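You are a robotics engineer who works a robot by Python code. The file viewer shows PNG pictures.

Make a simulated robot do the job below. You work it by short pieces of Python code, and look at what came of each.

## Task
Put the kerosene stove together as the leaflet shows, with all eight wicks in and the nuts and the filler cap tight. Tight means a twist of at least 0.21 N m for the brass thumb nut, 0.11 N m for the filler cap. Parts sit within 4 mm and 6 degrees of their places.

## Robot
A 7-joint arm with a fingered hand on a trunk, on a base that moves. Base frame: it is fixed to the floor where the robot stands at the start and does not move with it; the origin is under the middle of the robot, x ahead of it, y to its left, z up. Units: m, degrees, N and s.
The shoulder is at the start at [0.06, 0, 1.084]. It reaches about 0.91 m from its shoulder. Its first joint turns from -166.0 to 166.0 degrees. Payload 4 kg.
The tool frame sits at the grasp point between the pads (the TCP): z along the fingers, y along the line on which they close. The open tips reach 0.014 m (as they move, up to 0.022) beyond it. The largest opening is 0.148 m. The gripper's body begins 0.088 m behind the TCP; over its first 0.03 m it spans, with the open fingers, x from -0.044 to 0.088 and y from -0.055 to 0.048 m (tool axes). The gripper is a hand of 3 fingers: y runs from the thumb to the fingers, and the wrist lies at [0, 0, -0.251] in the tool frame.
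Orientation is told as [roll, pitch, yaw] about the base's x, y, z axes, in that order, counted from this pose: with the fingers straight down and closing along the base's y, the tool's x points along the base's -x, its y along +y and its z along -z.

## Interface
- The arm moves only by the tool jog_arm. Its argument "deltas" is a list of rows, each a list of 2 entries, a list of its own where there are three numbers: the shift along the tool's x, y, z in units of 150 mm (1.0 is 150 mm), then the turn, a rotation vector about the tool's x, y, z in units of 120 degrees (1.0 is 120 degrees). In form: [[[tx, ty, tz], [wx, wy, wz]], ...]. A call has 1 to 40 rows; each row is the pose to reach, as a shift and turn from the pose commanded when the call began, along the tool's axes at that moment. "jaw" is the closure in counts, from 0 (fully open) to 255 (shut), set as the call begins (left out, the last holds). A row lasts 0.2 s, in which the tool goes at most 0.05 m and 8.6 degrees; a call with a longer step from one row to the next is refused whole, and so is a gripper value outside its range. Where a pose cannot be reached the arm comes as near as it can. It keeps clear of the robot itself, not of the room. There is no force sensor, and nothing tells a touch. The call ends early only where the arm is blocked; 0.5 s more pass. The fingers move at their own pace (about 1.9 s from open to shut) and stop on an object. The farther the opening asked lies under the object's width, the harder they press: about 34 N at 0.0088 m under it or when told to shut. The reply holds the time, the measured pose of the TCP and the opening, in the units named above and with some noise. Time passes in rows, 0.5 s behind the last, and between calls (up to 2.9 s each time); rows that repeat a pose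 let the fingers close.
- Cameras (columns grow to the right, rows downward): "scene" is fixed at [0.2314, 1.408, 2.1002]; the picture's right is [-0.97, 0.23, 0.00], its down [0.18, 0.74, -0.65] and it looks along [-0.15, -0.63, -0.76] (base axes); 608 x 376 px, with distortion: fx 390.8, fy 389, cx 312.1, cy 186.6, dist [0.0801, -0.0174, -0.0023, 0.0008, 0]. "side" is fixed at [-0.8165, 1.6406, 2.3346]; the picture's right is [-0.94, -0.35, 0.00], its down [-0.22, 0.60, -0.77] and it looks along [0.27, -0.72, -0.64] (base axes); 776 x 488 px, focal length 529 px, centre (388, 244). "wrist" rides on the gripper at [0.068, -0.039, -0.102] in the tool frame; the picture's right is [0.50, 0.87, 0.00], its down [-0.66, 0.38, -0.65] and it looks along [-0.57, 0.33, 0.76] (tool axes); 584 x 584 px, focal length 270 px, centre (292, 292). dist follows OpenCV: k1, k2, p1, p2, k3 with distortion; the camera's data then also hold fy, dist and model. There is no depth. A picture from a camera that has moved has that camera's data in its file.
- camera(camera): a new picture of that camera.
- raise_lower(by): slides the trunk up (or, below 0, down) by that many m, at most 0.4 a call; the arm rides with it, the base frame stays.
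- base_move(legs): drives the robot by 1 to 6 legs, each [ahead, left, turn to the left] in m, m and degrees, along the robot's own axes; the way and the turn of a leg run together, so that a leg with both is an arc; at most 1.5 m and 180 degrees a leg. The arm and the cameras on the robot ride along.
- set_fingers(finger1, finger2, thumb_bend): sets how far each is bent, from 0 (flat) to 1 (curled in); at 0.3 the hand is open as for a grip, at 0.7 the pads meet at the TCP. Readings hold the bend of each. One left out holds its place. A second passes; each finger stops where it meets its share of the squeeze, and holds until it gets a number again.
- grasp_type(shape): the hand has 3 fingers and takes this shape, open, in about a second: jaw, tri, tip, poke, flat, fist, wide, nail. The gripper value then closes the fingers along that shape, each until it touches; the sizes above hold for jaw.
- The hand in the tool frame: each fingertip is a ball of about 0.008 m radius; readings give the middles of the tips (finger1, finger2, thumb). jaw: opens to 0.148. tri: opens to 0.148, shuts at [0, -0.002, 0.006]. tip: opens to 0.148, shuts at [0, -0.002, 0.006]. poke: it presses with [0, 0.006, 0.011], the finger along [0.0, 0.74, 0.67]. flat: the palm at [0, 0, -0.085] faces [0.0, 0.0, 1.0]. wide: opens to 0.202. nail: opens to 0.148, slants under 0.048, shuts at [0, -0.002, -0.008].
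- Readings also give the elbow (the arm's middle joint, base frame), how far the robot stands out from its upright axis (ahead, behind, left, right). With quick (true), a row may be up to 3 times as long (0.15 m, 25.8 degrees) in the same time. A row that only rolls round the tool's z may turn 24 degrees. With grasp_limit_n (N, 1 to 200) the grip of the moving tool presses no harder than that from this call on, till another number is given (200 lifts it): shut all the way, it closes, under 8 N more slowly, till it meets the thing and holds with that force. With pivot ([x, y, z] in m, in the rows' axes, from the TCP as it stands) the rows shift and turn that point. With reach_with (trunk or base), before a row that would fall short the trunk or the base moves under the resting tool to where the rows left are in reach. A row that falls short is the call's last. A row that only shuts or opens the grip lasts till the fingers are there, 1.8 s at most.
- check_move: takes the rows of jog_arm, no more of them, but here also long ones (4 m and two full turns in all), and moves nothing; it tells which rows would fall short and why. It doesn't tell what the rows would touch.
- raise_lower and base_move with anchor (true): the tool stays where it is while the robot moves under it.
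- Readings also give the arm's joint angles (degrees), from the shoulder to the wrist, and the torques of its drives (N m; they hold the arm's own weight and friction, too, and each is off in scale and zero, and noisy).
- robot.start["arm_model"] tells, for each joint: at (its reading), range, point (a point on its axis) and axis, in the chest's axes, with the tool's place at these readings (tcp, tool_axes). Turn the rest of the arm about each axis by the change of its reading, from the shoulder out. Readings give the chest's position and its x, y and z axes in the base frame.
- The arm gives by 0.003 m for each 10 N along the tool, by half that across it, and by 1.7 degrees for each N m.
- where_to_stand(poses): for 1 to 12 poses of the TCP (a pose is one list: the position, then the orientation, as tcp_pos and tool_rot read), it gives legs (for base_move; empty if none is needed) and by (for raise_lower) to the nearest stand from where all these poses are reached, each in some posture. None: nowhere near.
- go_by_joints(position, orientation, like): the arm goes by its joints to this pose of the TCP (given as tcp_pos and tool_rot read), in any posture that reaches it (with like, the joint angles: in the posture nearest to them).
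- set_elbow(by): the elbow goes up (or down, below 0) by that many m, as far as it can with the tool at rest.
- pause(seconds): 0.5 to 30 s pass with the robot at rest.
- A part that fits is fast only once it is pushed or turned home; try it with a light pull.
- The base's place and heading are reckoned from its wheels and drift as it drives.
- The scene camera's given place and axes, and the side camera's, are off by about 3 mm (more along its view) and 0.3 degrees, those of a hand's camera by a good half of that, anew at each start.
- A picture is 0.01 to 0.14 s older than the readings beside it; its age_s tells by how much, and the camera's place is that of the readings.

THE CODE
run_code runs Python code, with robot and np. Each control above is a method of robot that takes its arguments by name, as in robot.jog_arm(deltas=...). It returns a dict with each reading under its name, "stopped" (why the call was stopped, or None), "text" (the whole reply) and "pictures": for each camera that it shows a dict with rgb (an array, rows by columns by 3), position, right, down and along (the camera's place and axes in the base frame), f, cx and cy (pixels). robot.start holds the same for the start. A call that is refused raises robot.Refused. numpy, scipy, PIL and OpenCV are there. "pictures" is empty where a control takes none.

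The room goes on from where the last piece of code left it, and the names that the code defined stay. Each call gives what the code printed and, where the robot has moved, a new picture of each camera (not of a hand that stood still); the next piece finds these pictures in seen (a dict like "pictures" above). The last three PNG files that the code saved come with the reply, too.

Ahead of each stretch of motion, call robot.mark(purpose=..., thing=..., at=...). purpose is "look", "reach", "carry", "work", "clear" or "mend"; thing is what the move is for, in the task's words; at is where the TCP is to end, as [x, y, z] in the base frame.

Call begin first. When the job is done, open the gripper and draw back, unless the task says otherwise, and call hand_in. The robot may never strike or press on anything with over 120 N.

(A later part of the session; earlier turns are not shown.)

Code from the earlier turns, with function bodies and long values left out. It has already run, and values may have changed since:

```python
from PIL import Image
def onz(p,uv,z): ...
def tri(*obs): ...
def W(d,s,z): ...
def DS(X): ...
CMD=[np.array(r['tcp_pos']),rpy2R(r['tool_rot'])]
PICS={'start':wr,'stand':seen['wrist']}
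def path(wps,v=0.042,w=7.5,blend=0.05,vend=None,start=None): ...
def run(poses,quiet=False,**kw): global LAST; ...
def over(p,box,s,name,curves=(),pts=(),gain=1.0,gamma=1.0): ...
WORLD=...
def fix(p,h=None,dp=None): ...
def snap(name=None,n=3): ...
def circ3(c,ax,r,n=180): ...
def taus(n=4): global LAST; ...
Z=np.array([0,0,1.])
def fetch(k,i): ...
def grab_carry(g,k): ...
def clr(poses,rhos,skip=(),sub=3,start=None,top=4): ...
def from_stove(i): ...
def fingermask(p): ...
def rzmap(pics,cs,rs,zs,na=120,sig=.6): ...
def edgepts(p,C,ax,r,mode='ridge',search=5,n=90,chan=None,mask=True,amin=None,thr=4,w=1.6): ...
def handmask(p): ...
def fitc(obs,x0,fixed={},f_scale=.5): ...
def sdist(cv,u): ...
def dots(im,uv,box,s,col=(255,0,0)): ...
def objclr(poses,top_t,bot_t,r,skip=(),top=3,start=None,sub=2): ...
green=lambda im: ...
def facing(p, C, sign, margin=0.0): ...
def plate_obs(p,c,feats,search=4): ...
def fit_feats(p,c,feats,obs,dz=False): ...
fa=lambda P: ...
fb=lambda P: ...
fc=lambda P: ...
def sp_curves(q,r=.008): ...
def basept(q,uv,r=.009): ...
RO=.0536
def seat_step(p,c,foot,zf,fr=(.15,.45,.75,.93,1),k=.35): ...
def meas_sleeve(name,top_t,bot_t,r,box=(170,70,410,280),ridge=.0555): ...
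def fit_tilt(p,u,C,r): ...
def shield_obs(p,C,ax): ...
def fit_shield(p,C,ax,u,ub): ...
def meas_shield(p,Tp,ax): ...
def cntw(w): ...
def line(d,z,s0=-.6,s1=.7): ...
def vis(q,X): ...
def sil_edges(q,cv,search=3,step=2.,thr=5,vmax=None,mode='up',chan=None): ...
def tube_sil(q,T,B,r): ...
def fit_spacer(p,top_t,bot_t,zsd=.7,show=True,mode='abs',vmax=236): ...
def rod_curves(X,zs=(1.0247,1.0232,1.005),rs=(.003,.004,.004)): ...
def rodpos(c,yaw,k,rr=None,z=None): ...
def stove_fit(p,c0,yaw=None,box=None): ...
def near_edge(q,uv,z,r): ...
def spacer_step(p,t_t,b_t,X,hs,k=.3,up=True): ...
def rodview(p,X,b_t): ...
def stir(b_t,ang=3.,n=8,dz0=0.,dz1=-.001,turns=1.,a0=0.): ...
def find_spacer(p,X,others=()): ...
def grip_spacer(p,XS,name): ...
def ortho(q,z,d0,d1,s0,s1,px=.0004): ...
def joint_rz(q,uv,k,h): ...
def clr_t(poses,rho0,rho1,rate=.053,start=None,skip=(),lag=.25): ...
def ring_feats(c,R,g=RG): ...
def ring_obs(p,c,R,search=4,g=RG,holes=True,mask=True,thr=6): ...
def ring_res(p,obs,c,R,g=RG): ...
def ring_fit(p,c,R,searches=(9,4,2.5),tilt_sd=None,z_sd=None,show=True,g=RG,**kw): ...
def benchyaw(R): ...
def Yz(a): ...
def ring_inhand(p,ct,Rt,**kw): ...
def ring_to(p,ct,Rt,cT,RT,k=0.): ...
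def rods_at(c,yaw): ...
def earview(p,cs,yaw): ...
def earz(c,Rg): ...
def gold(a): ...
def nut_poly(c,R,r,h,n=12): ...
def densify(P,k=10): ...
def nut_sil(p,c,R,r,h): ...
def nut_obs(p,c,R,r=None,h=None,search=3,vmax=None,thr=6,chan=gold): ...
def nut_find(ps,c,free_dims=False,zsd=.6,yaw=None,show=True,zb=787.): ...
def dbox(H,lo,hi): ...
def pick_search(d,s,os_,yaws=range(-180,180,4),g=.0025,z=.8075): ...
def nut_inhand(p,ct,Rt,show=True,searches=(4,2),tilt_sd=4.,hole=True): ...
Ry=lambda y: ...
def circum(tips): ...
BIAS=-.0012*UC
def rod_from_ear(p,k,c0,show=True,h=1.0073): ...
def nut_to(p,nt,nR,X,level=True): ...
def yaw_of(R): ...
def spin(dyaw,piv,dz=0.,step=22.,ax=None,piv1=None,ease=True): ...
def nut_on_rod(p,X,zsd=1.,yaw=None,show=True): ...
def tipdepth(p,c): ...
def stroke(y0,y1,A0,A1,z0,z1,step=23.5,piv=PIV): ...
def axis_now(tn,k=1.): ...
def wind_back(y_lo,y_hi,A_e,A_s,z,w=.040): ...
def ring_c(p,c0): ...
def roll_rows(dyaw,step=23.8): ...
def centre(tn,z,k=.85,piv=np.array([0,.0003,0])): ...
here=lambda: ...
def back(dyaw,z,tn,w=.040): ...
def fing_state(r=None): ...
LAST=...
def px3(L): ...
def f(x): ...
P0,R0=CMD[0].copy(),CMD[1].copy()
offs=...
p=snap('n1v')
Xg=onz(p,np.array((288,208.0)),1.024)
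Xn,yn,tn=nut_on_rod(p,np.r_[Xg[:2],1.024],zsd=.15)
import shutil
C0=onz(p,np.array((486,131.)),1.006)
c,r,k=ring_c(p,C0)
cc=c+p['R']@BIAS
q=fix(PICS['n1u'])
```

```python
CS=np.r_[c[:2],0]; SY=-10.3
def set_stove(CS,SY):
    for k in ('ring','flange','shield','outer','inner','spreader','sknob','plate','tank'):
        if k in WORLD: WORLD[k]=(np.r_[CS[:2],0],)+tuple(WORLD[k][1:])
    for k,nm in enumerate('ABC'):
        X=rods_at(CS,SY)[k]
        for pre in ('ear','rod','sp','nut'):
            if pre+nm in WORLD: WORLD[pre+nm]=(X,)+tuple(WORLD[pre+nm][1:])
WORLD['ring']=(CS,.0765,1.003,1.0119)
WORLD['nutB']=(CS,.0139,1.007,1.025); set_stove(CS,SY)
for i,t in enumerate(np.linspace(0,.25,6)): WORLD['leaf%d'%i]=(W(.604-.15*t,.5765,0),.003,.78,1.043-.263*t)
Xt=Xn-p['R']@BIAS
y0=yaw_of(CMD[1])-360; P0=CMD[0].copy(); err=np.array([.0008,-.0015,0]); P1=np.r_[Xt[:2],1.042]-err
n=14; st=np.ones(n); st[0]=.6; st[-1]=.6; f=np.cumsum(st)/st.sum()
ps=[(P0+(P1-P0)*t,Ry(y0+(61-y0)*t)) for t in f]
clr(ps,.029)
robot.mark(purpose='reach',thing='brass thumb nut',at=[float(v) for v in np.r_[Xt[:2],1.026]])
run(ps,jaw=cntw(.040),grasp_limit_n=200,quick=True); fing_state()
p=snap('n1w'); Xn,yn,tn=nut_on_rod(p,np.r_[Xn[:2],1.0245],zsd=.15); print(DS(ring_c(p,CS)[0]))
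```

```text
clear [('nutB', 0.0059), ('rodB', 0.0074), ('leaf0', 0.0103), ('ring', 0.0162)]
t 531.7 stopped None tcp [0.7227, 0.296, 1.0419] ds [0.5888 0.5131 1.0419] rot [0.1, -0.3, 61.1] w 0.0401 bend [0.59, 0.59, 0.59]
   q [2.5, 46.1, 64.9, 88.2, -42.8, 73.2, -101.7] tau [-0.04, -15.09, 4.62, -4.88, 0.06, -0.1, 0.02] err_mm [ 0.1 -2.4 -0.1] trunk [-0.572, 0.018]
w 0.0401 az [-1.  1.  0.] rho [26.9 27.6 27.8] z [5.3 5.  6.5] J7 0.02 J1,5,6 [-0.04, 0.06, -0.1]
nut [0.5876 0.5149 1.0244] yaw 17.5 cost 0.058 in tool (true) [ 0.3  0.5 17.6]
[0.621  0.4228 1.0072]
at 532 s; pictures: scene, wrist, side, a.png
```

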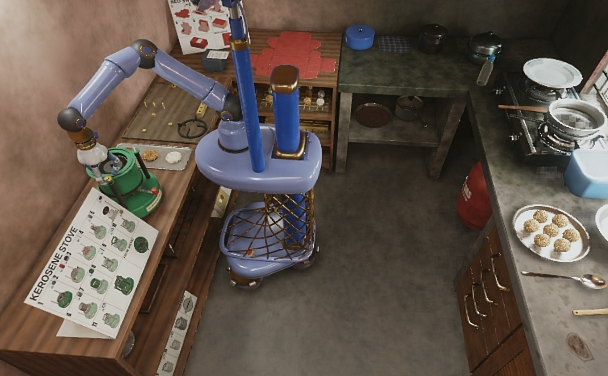

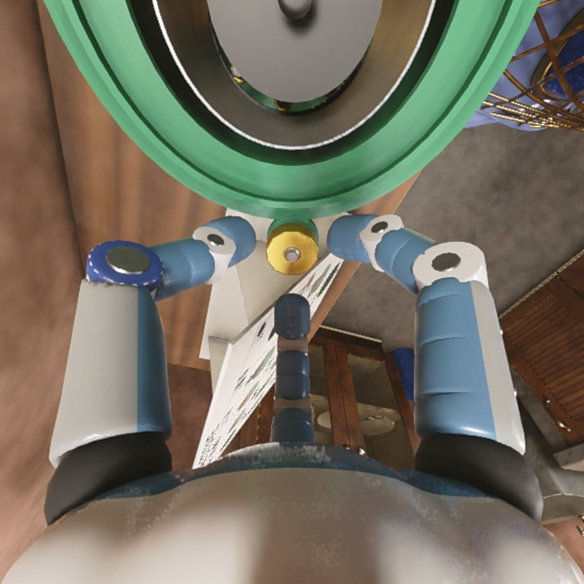

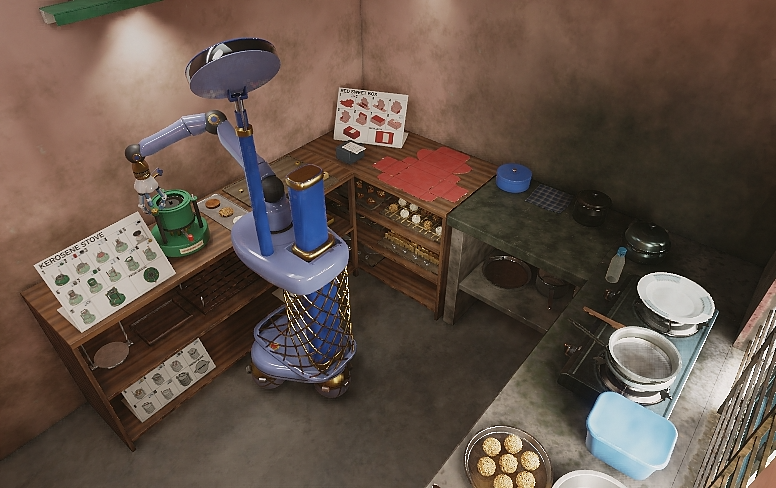

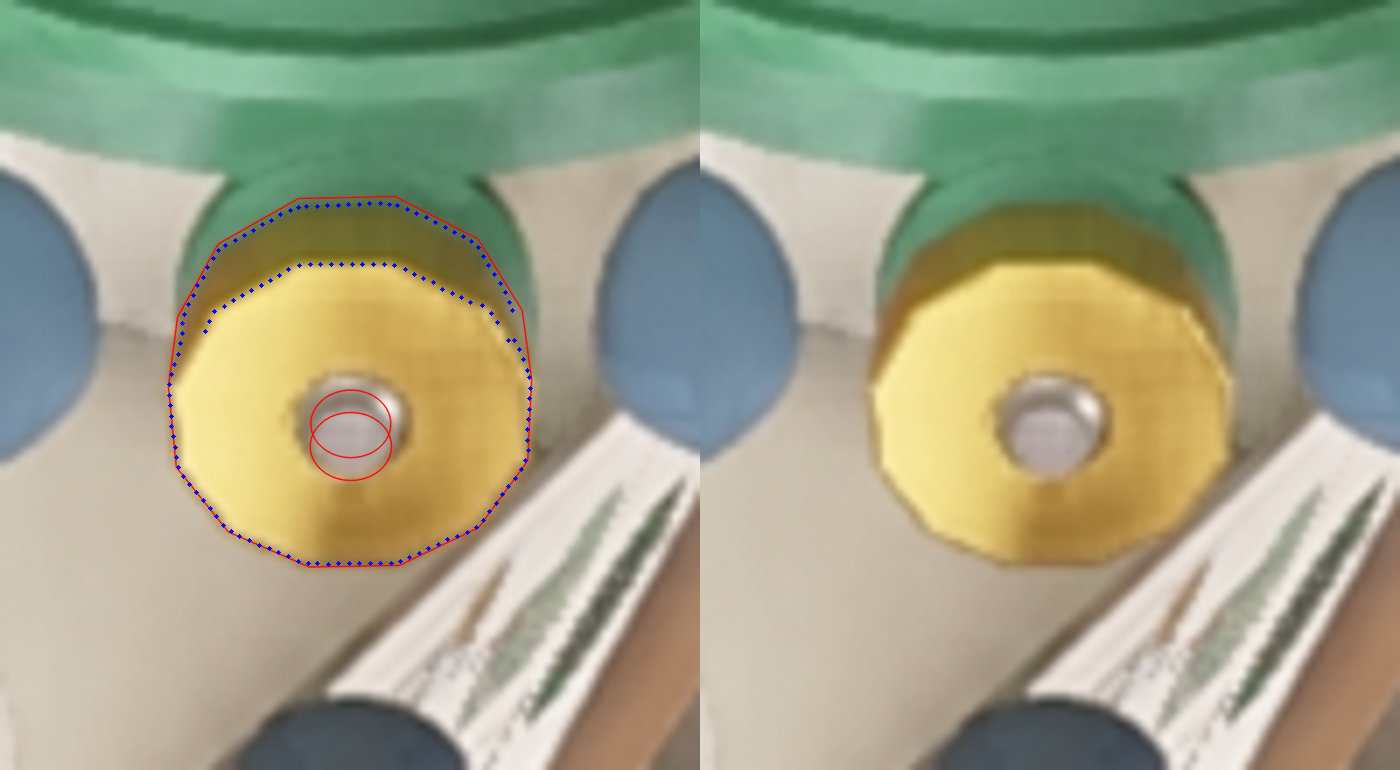

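```python
run(path([centre(tn,1.0257,k=.7)],v=.009),quiet=True)
p=snap('n1x'); Xn,yn,tn=nut_on_rod(p,np.r_[Xn[:2],1.0243],zsd=.15,show=False)
robot.mark(purpose='work',thing='brass thumb nut',at=[float(v) for v in CMD[0]])
if np.hypot(tn[0],tn[1]-.0003)<.0013:
    run(here()*2,jaw=cntw(.0215)); fing_state()
    p=snap('n1y'); Xn,yn,tn=nut_on_rod(p,np.r_[Xn[:2],1.0243],zsd=.15)
```

```text
nut [0.5873 0.5155 1.0242] yaw 16.7 cost 0.075 in tool (true) [-0.1  1.3 -0.1]
t 534.2 stopped None tcp [0.7247, 0.2969, 1.0247] ds [0.5904 0.5146 1.0247] rot [0.1, -0.2, 61.1] w 0.0264 bend [0.65, 0.64, 0.63]
   q [2.1, 47.2, 63.7, 89.5, -43.8, 71.1, -100.9] tau [0.61, -15.85, 5.07, -5.54, -0.38, 0.08, -0.04] err_mm [ 2.3 -1.4 -1. ] trunk [-0.572, 0.018]
w 0.0264 az [-0.  4.  0.] rho [18.7 20.4 18.3] z [4.7 5.1 3.8] J7 -0.04 J1,5,6 [0.61, -0.38, 0.08]
nut [0.588  0.5161 1.0242] yaw 16.5 cost 0.046 in tool (true) [-0.1  1.3  0.2]
at 534 s; pictures: scene, wrist, side, a.png
```

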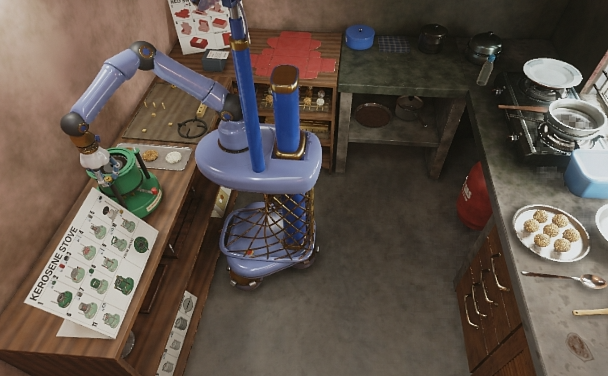

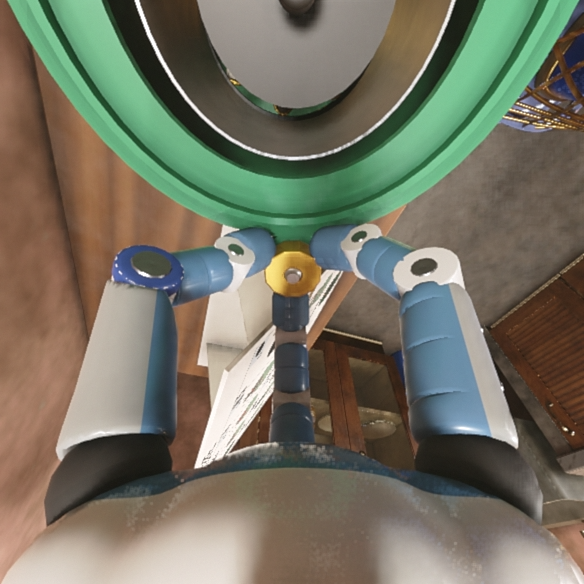

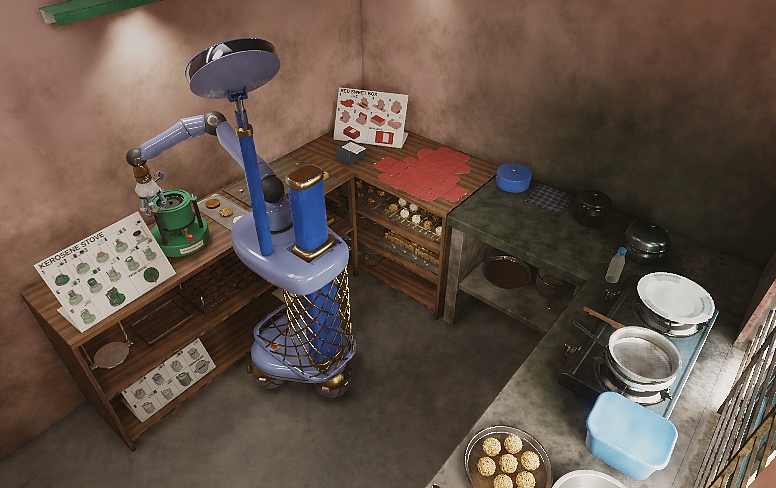

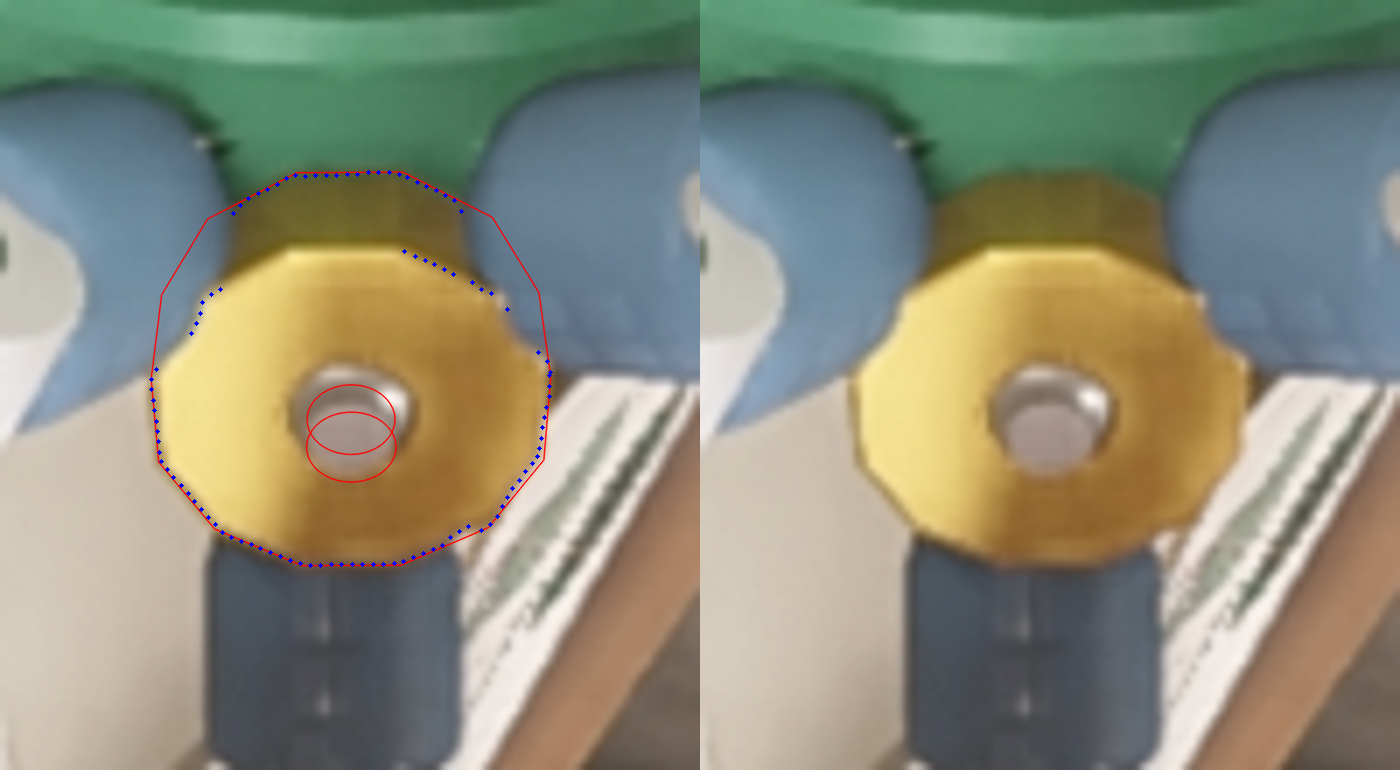

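```python
y_prev=yn
run(roll_rows(-16,step=9),quiet=True); fing_state()
p=snap('n1z'); Xn,yn,tn=nut_on_rod(p,np.r_[Xn[:2],1.0243],zsd=.15); print('nut turned',(yn-y_prev+22)%30-22)
```

```text
w 0.0262 az [-5. -1.  0.] rho [18.2 19.3 18.3] z [5.1 5.1 3.8] J7 -0.01 J1,5,6 [0.54, -0.22, -0.01]
nut [0.588  0.5158 1.0242] yaw 5.3 cost 0.046 in tool (true) [0.7 1.2 0.2]
nut turned -11.237534353342781
at 535 s; pictures: scene, wrist, side, a.png
```

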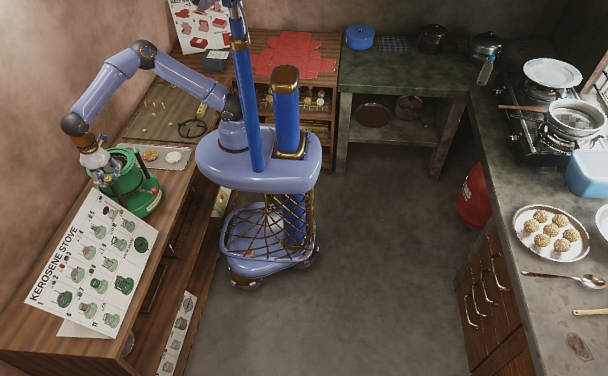

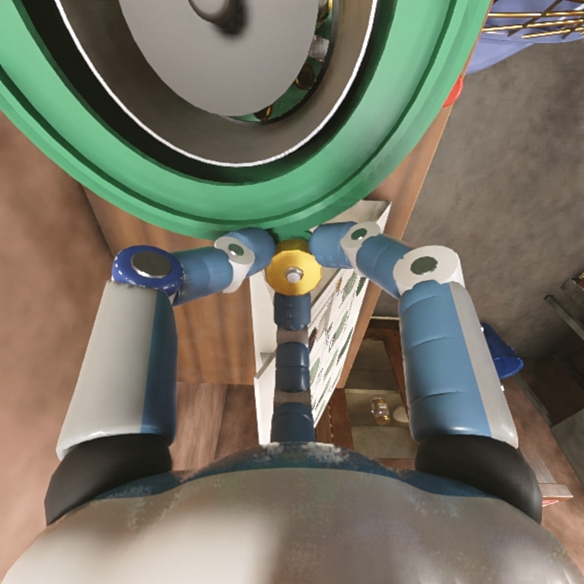

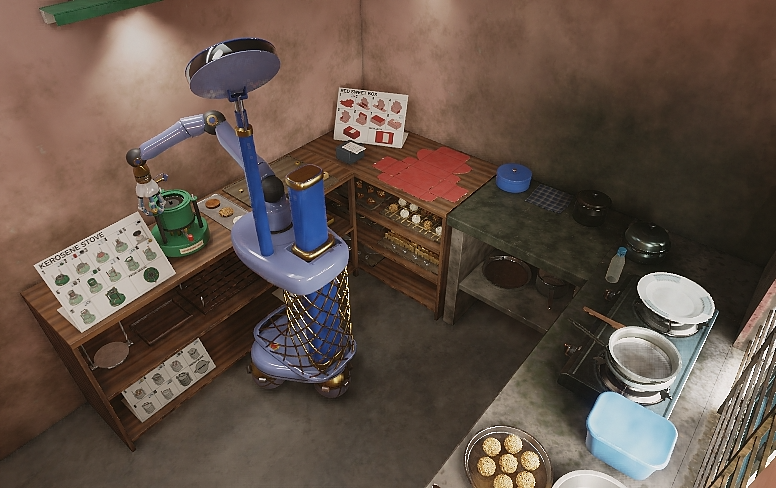

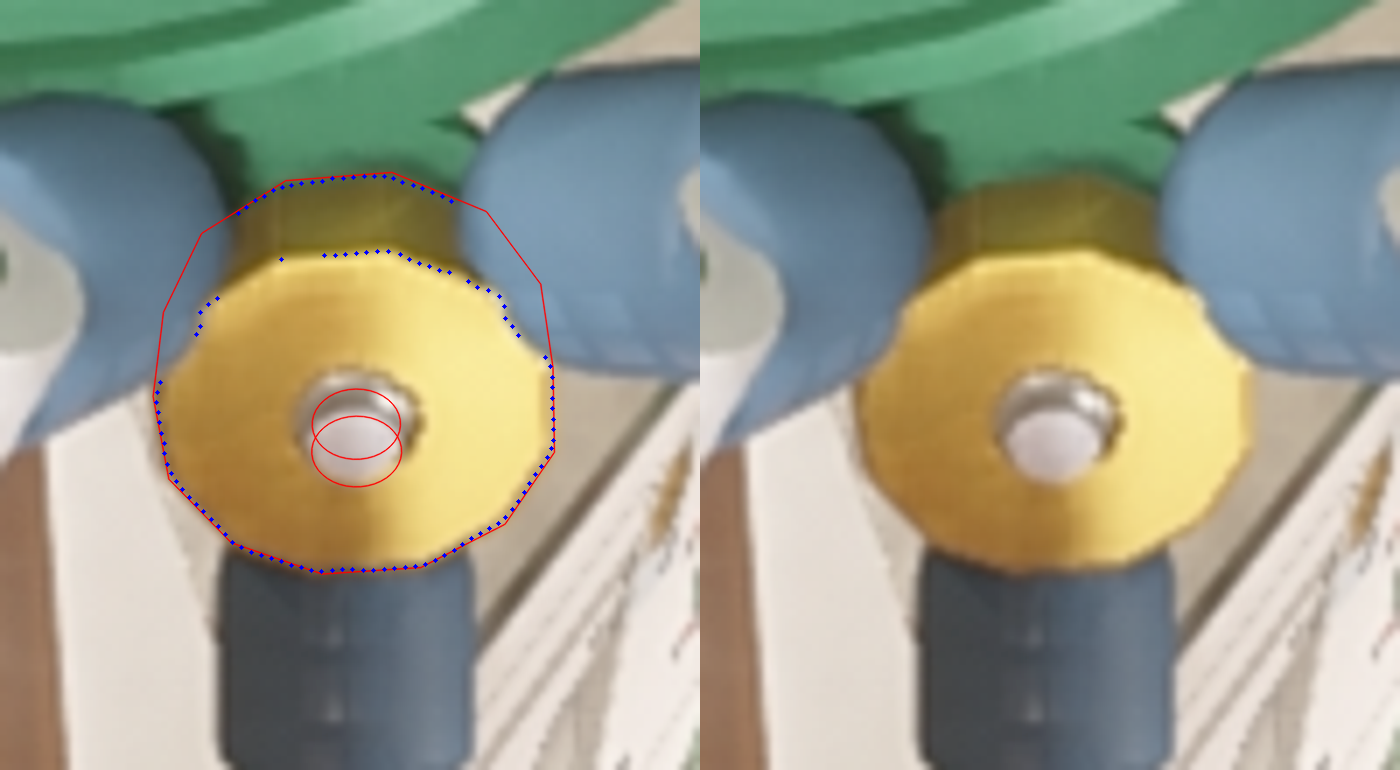

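```python
def faz(r=None):
    r=r or LAST; tips=np.array(r['fingertips']); return (np.degrees(np.arctan2(tips[:,1],tips[:,0]))-[30,150,-90]+180)%360-180
def side(r=None):
    t=(r or LAST)['joint torques']; return np.hypot(t[4],t[5]+.05)/.25
def turn_until(total,chunk=47.,tq=.09,amax=14.,smax=5.,dz=0.):
    done=0
    while done<total-1:
        a=min(chunk,total-done); P0=CMD[0].copy(); R0=CMD[1].copy(); n=int(np.ceil(a/23.8))
        if dz and done==0: run([(P0+[0,0,dz*(i+1)/n],Yz(-a*(i+1)/n)@R0) for i in range(n)],quiet=True,quick=True)
        else: run([(P0,Yz(-a*(i+1)/n)@R0) for i in range(n)],quiet=True)
        done+=a; print(round(done),'q7',LAST['joint angles'][6],end=' '); fing_state()
        if LAST['stopped'] or LAST['joint torques'][6]>tq or np.abs(faz()).max()>amax or side()>smax or LAST['joint angles'][6]>162: break
    return done
y_prev=yn
dn=turn_until(270,dz=.0007)
p=snap('n1A'); Xn,yn,tn=nut_on_rod(p,np.r_[Xn[:2],1.024],zsd=.15); print('lag',(yn-y_prev+dn+15)%30-15,DS(ring_c(p,CS)[0]))
```

```text
47 q7 -44.4 w 0.0255 az [-1. -3.  0.] rho [18.4 18.9 18.3] z [5.3 4.8 3.8] J7 -0.04 J1,5,6 [0.24, -0.2, -0.33]
94 q7 -3.3 w 0.0252 az [-1. -1.  0.] rho [18.4 18.4 18.3] z [5.3 5.3 5.3] J7 0.06 J1,5,6 [1.05, -0.66, -0.43]
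141 q7 38.9 w 0.0263 az [-4. -1.  1.] rho [19.1 18.4 17.8] z [4.6 5.3 3.6] J7 0.09 J1,5,6 [1.08, -0.55, -0.04]
188 q7 80.7 w 0.0258 az [-2.  5.  0.] rho [17.9 19.  17.9] z [4.6 5.3 4.4] J7 0.05 J1,5,6 [1.89, -0.97, -0.29]
235 q7 123.8 w 0.0259 az [-1.  5.  1.] rho [18.1 19.  19. ] z [4.8 5.3 3.6] J7 0.02 J1,5,6 [1.9, -0.77, -0.07]
270 q7 154.9 w 0.0262 az [-4. -1.  1.] rho [18.6 18.8 19. ] z [5.2 4.8 3.6] J7 0.09 J1,5,6 [1.7, -0.81, -0.2]
nut [0.5885 0.5144 1.024 ] yaw 8.3 cost 0.042 in tool (true) [1.2 0.6 0. ]
lag 3.002277681856299 [0.6221 0.4215 1.0072]
at 541 s; pictures: scene, wrist, side, a.png
```

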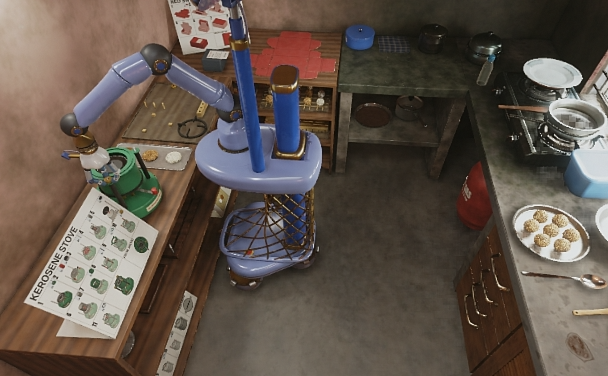

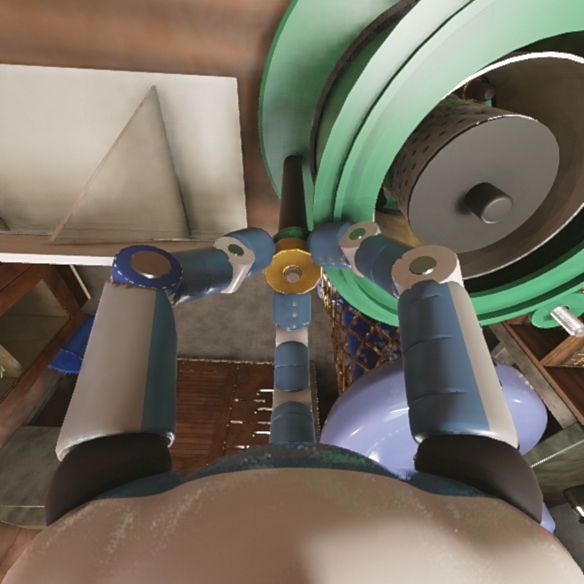

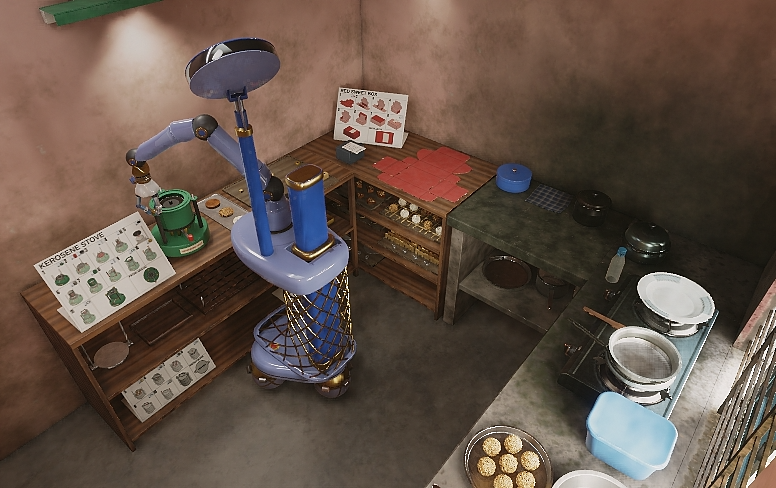

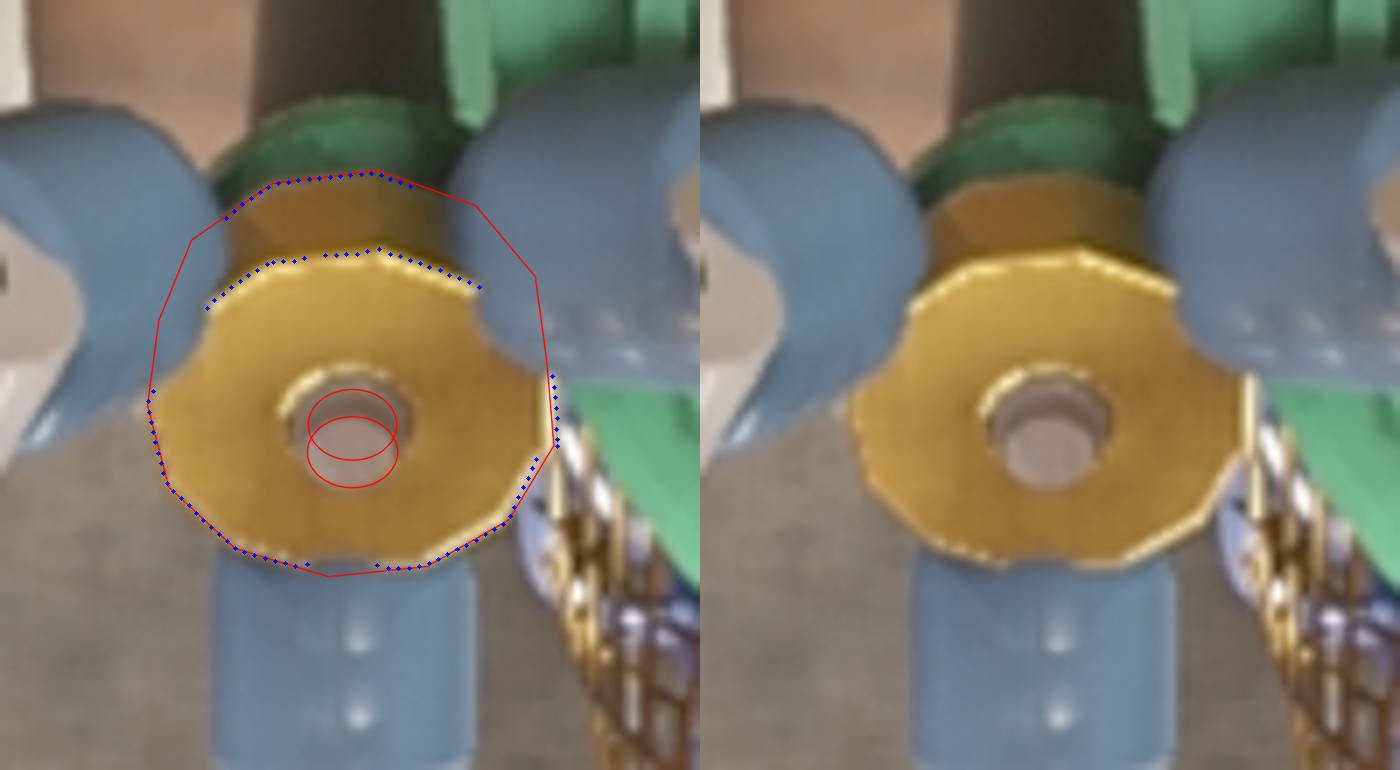

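```python
def regrip(dyaw,tn,zup=1.0295,zg=1.0255,w=.0215,zn=1.0235,name='tmp'):
    global p,Xn,yn
    run([centre(tn,CMD[0][2],k=.8)],jaw=cntw(.040),quiet=True)
    P0=CMD[0].copy(); R0=CMD[1].copy(); n=int(np.ceil(abs(dyaw)/24+.8)); st=np.ones(n); st[0]=.5; st[-1]=.7; f=np.cumsum(st)/st.sum()
    run([(np.r_[P0[:2],zup if i<n-1 else zup-.001],Yz(dyaw*t)@R0) for i,t in enumerate(f)],quiet=True,quick=True)
    p=snap(name+'a'); Xn,yn,tn=nut_on_rod(p,np.r_[Xn[:2],zn],zsd=.15,show=False)
    run([centre(tn,zg,k=.8)],quiet=True)
    p=snap(name+'b'); Xn,yn,tn=nut_on_rod(p,np.r_[Xn[:2],zn],zsd=.15,show=False)
    if np.hypot(tn[0],tn[1]-.0003)>.0016:
        run([centre(tn,zg,k=.7)],quiet=True)
    run(here(),jaw=cntw(w),quiet=True); fing_state()
    p=snap(name+'c'); Xn,yn,tn=nut_on_rod(p,np.r_[Xn[:2],zn],zsd=.15); return tn
tn=regrip(166,tn,w=.020,name='n1B'); print(LAST['joint angles'],DS(p['tcp']))
y_prev=yn
run(roll_rows(-14,step=9),quiet=True); fing_state()
p=snap('n1C'); Xn,yn,tn=nut_on_rod(p,np.r_[Xn[:2],1.0235],zsd=.15); print('nut turned',(yn-y_prev+22)%30-22)
```

```text
nut [0.5909 0.5157 1.0235] yaw 18.2 cost 0.046 in tool (true) [2.2 2.3 3.9]
nut [0.5912 0.5162 1.0235] yaw 18.4 cost 0.043 in tool (true) [0.7 0.5 0.9]
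w 0.0274 az [ 1. -2. -2.] rho [18.8 17.8 17.7] z [4.2 4.1 4.2] J7 -0.03 J1,5,6 [1.14, -0.43, 0.37]
nut [0.591  0.516  1.0235] yaw 19.5 cost 0.034 in tool (true) [0.5 0.  0.9]
[-12.5, 35.9, 37.1, 89.2, -23.4, 62.7, 5.2] [0.5902 0.5159 1.0244]
w 0.0274 az [-1. -7. -2.] rho [18.5 17.6 17.7] z [4.7 3.4 4.2] J7 0.05 J1,5,6 [-0.17, 0.21, 0.65]
nut [0.5917 0.5158 1.0235] yaw 9.1 cost 0.039 in tool (true) [ 0.8 -0.1  0.6]
nut turned -10.407589083402673
at 548 s; pictures: scene, wrist, side, a.png
```

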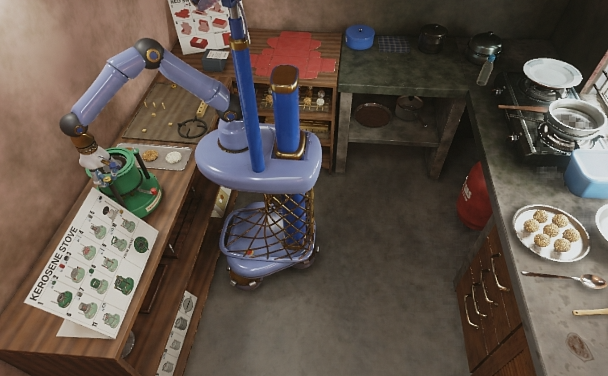

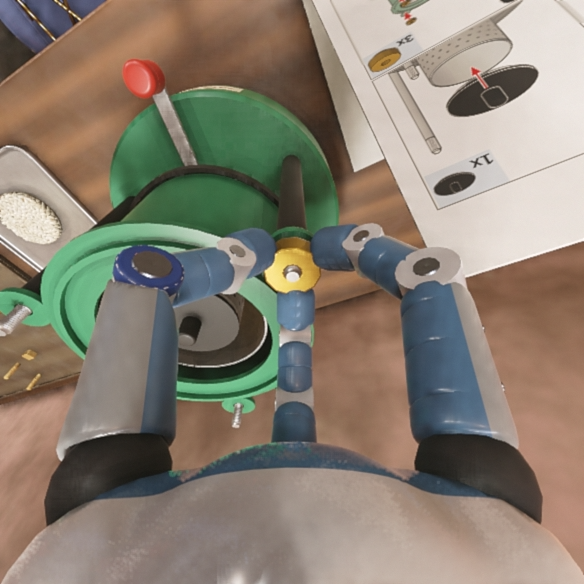

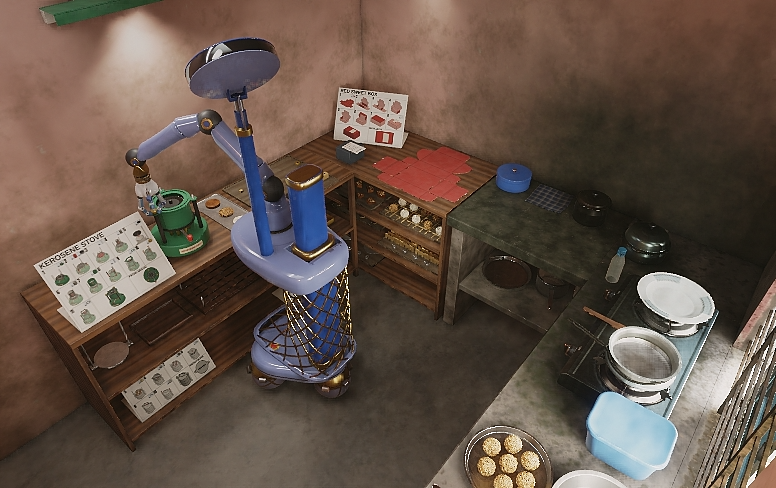

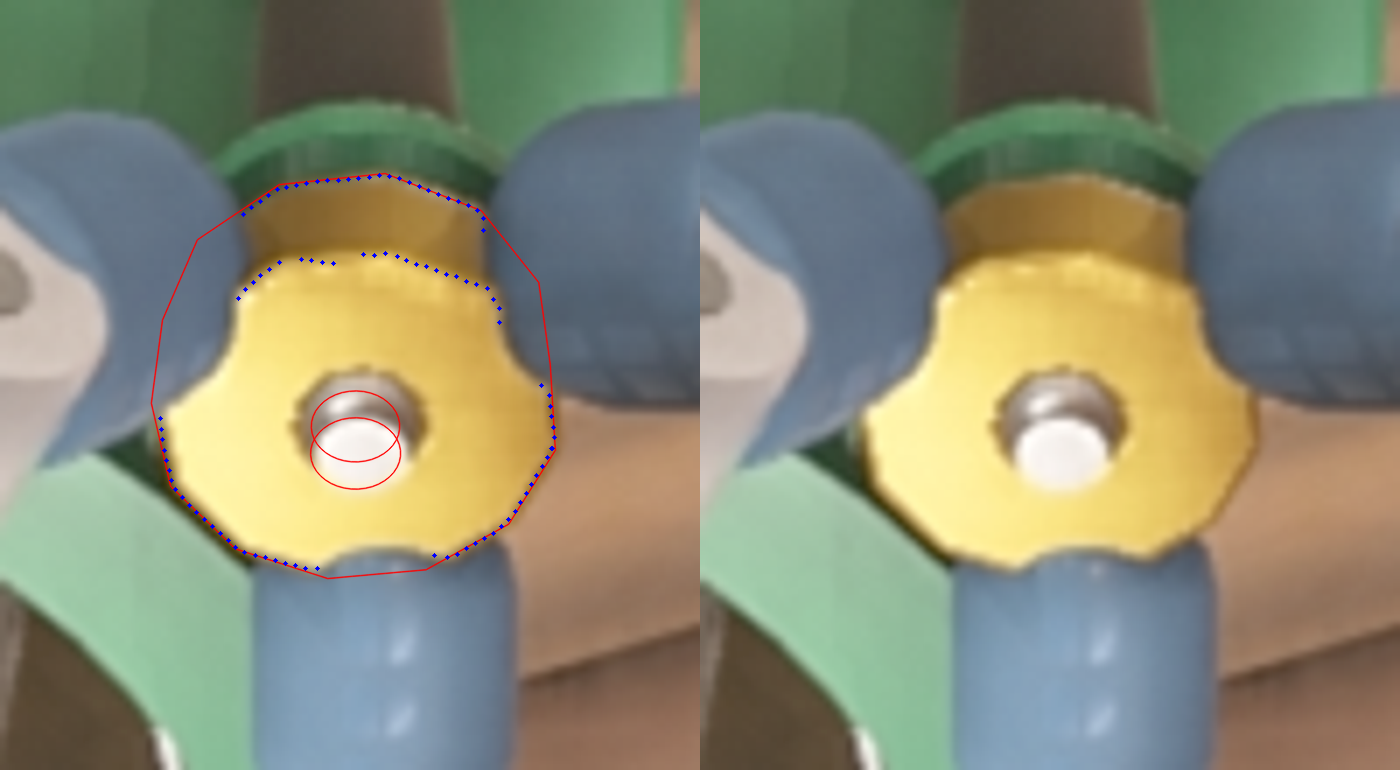

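```python
y_prev=yn
dn=turn_until(165,chunk=23.5,tq=.13)
p=snap('n1D'); Xn,yn,tn=nut_on_rod(p,np.r_[Xn[:2],1.0232],zsd=.15); print('lag',(yn-y_prev+dn+10)%30-10,DS(ring_c(p,CS)[0]))
```

```text
24 q7 39.0 w 0.0273 az [-1. -7. -2.] rho [18.5 17.6 17.7] z [4.7 3.4 4.2] J7 0.04 J1,5,6 [0.46, 0.1, 0.71]
47 q7 59.9 w 0.0273 az [-1. -5. -1.] rho [18.5 17.7 18.7] z [4.7 4.  3.4] J7 0.06 J1,5,6 [0.75, 0.06, 0.55]
70 q7 80.8 w 0.0273 az [-1. -5. -1.] rho [18.5 17.7 18.7] z [4.7 4.  3.4] J7 0.08 J1,5,6 [-0.59, 0.31, 0.37]
94 q7 101.7 w 0.0273 az [-2. -5. -1.] rho [18.2 17.7 18.7] z [3.7 4.  3.4] J7 0.18 J1,5,6 [-0.93, 0.35, 0.18]
nut [0.5909 0.5157 1.0232] yaw 7.8 cost 0.033 in tool (true) [ 1.5 -0.6  0.7]
lag 2.697831129005195 [0.624  0.4232 1.0072]
at 550 s; pictures: scene, wrist, side, a.png
```

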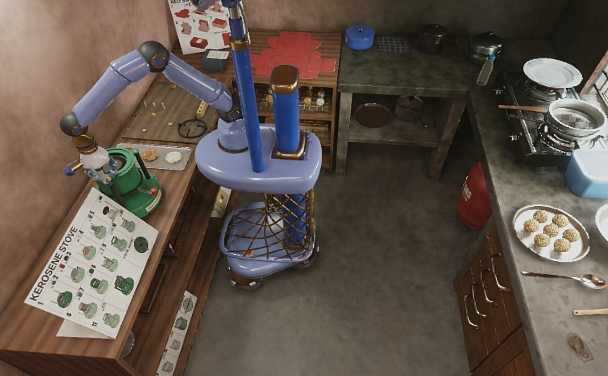

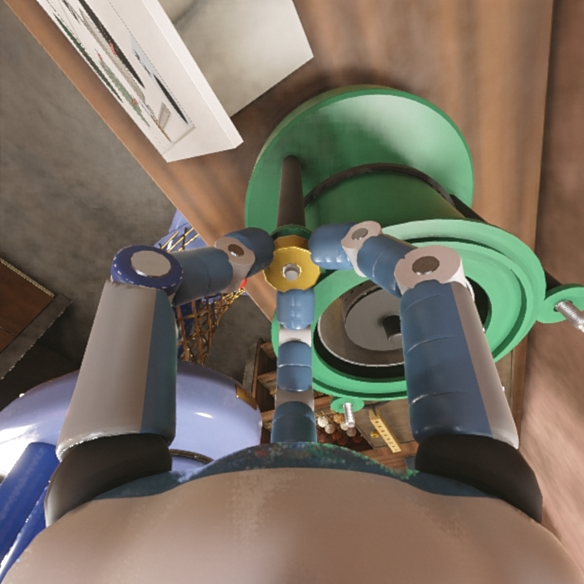

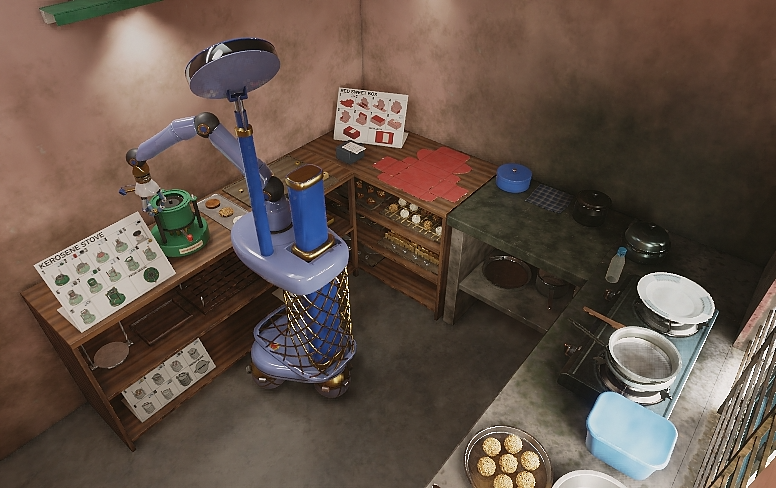

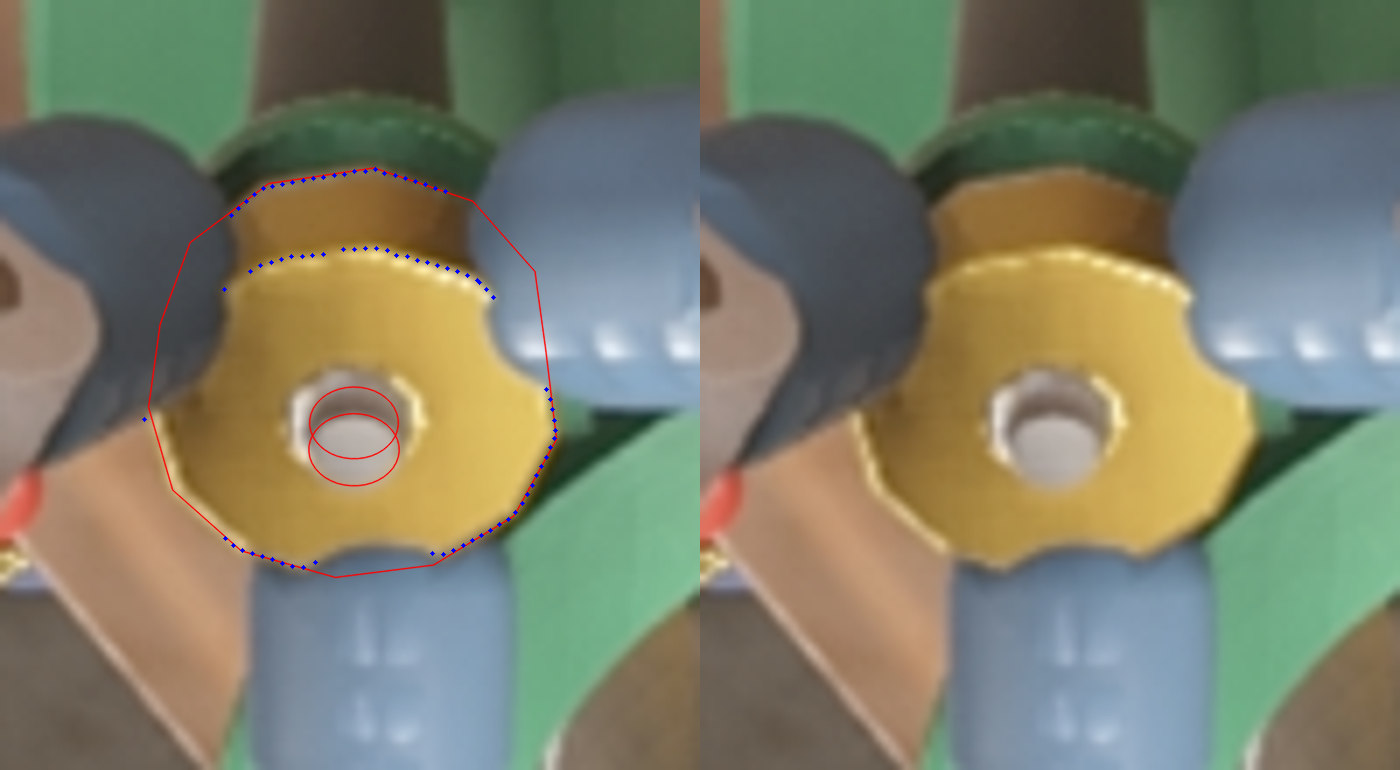

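```python
y_prev=yn
dn=turn_until(48,chunk=8,tq=.31,amax=20,smax=7)
p=snap('n1E'); Xn,yn,tn=nut_on_rod(p,np.r_[Xn[:2],1.0232],zsd=.15); print('lag',(yn-y_prev+dn+5)%30-5,DS(ring_c(p,CS)[0]))
```

```text
8 q7 108.6 w 0.0279 az [ 2. -5. -1.] rho [19.  17.7 18.7] z [4.1 4.  3.4] J7 0.18 J1,5,6 [-1.39, 0.59, 0.28]
16 q7 115.9 w 0.0278 az [ 2. -5. -1.] rho [19.  17.7 18.7] z [4.1 4.  3.4] J7 0.22 J1,5,6 [-0.14, 0.4, 0.42]
24 q7 123.0 w 0.0278 az [ 2. -5. -1.] rho [19.  17.7 18.7] z [4.1 4.  3.4] J7 0.23 J1,5,6 [-1.55, 0.72, 0.27]
32 q7 130.4 w 0.0279 az [ 3. -4. -1.] rho [17.6 16.7 18.7] z [3.8 3.8 3.4] J7 0.2 J1,5,6 [-1.17, 0.63, 0.18]
40 q7 138.4 w 0.0279 az [ 3. -4. -1.] rho [17.6 16.7 18.7] z [3.8 3.8 3.4] J7 0.19 J1,5,6 [-0.63, 0.6, 0.16]
48 q7 145.3 w 0.0279 az [0. 6. 0.] rho [15.5 16.1 16.9] z [2.4 3.3 3.1] J7 0.29 J1,5,6 [-0.48, 0.46, -0.41]
nut [0.5904 0.5151 1.0232] yaw 22.8 cost 0.03 in tool (true) [ 1.3 -1.6  0.3]
lag 3.0859746520339115 [0.6231 0.4225 1.0072]
at 554 s; pictures: scene, wrist, side, a.png
```

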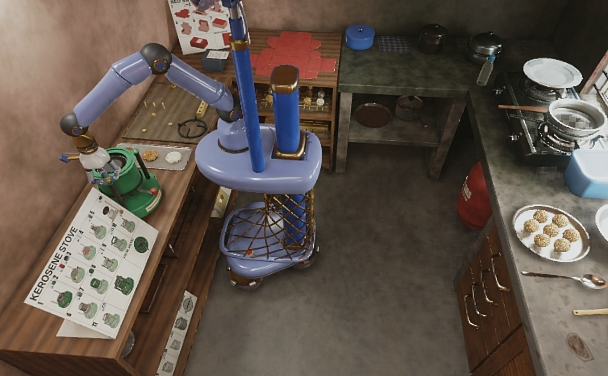

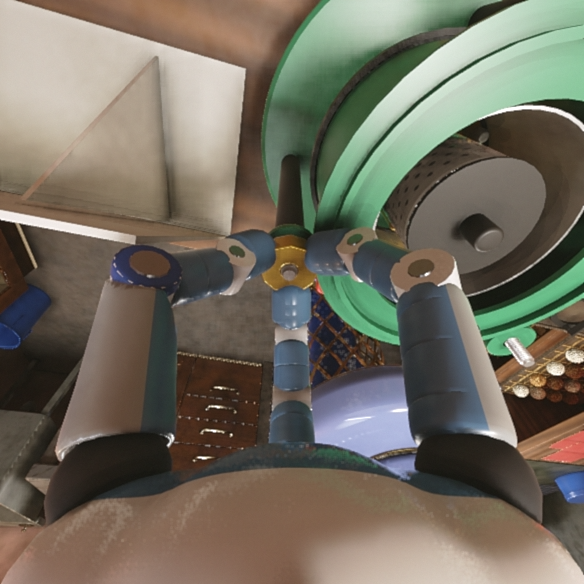

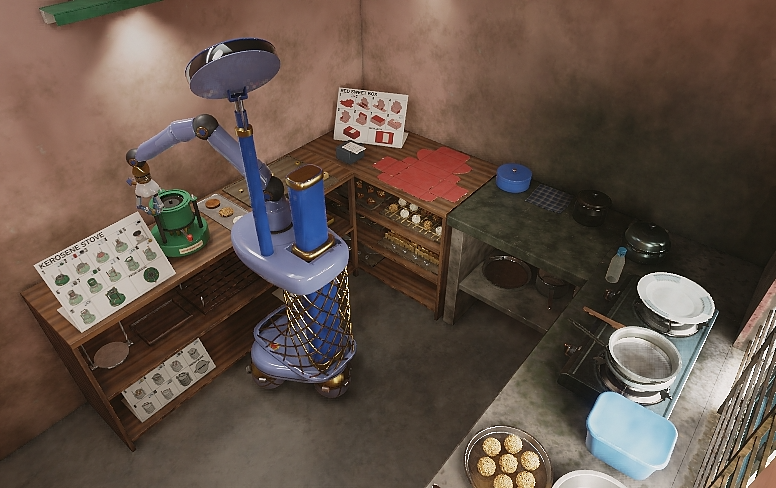

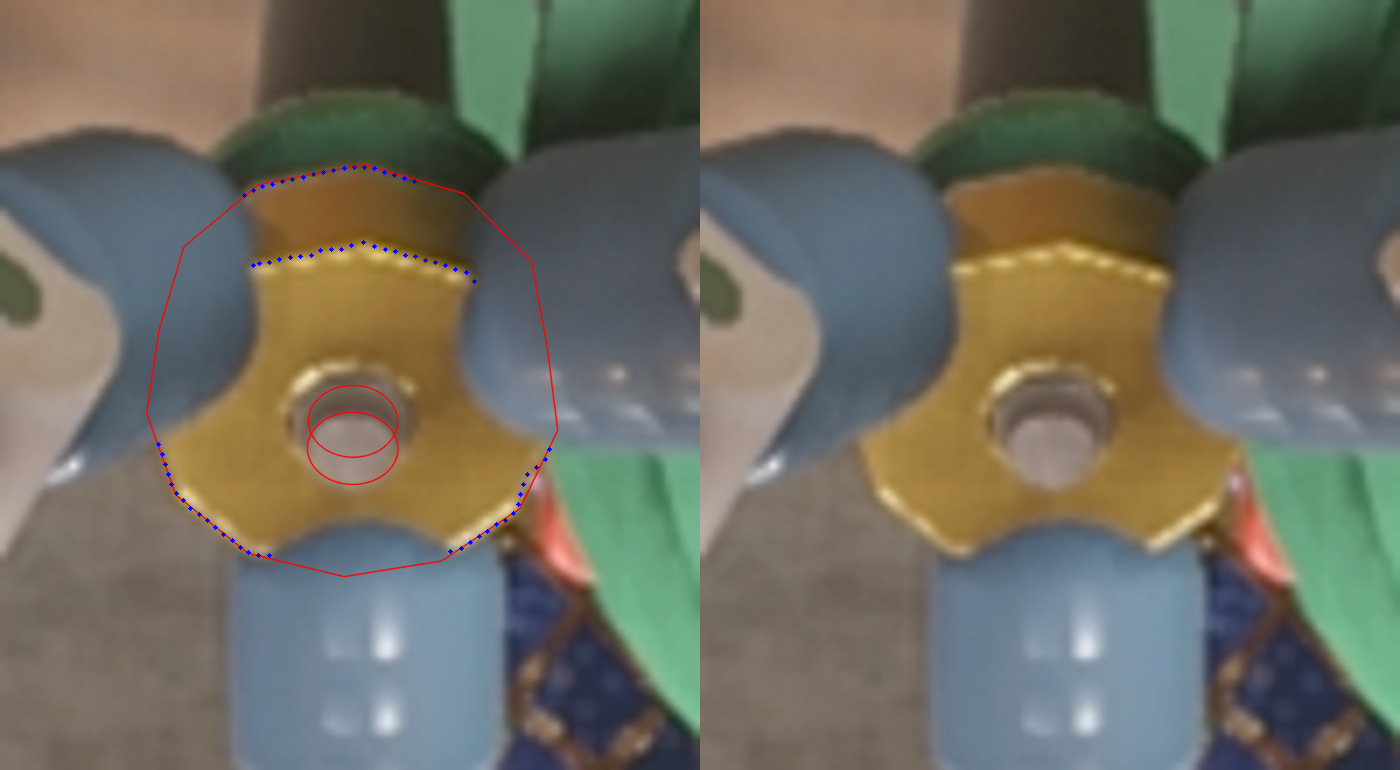

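```python
t=taus(3); fing_state()
p=snap('n1F'); Xn,yn,tn=nut_on_rod(p,np.r_[Xn[:2],1.0232],zsd=.15)
```

```text
tau [ -0.27  -18.727   0.963  -8.243   0.403  -0.553   0.283] sd [0.144 0.204 0.107 0.166 0.017 0.111 0.009]
w 0.0268 az [-4.  6. -1.] rho [14.9 16.1 17.2] z [3.  3.3 3.7] J7 0.29 J1,5,6 [-0.3, 0.41, -0.71]
nut [0.5899 0.5155 1.0232] yaw 22.0 cost 0.03 in tool (true) [ 0.9 -1.7  1.1]
at 555 s; pictures: scene, wrist, side, a.png
```

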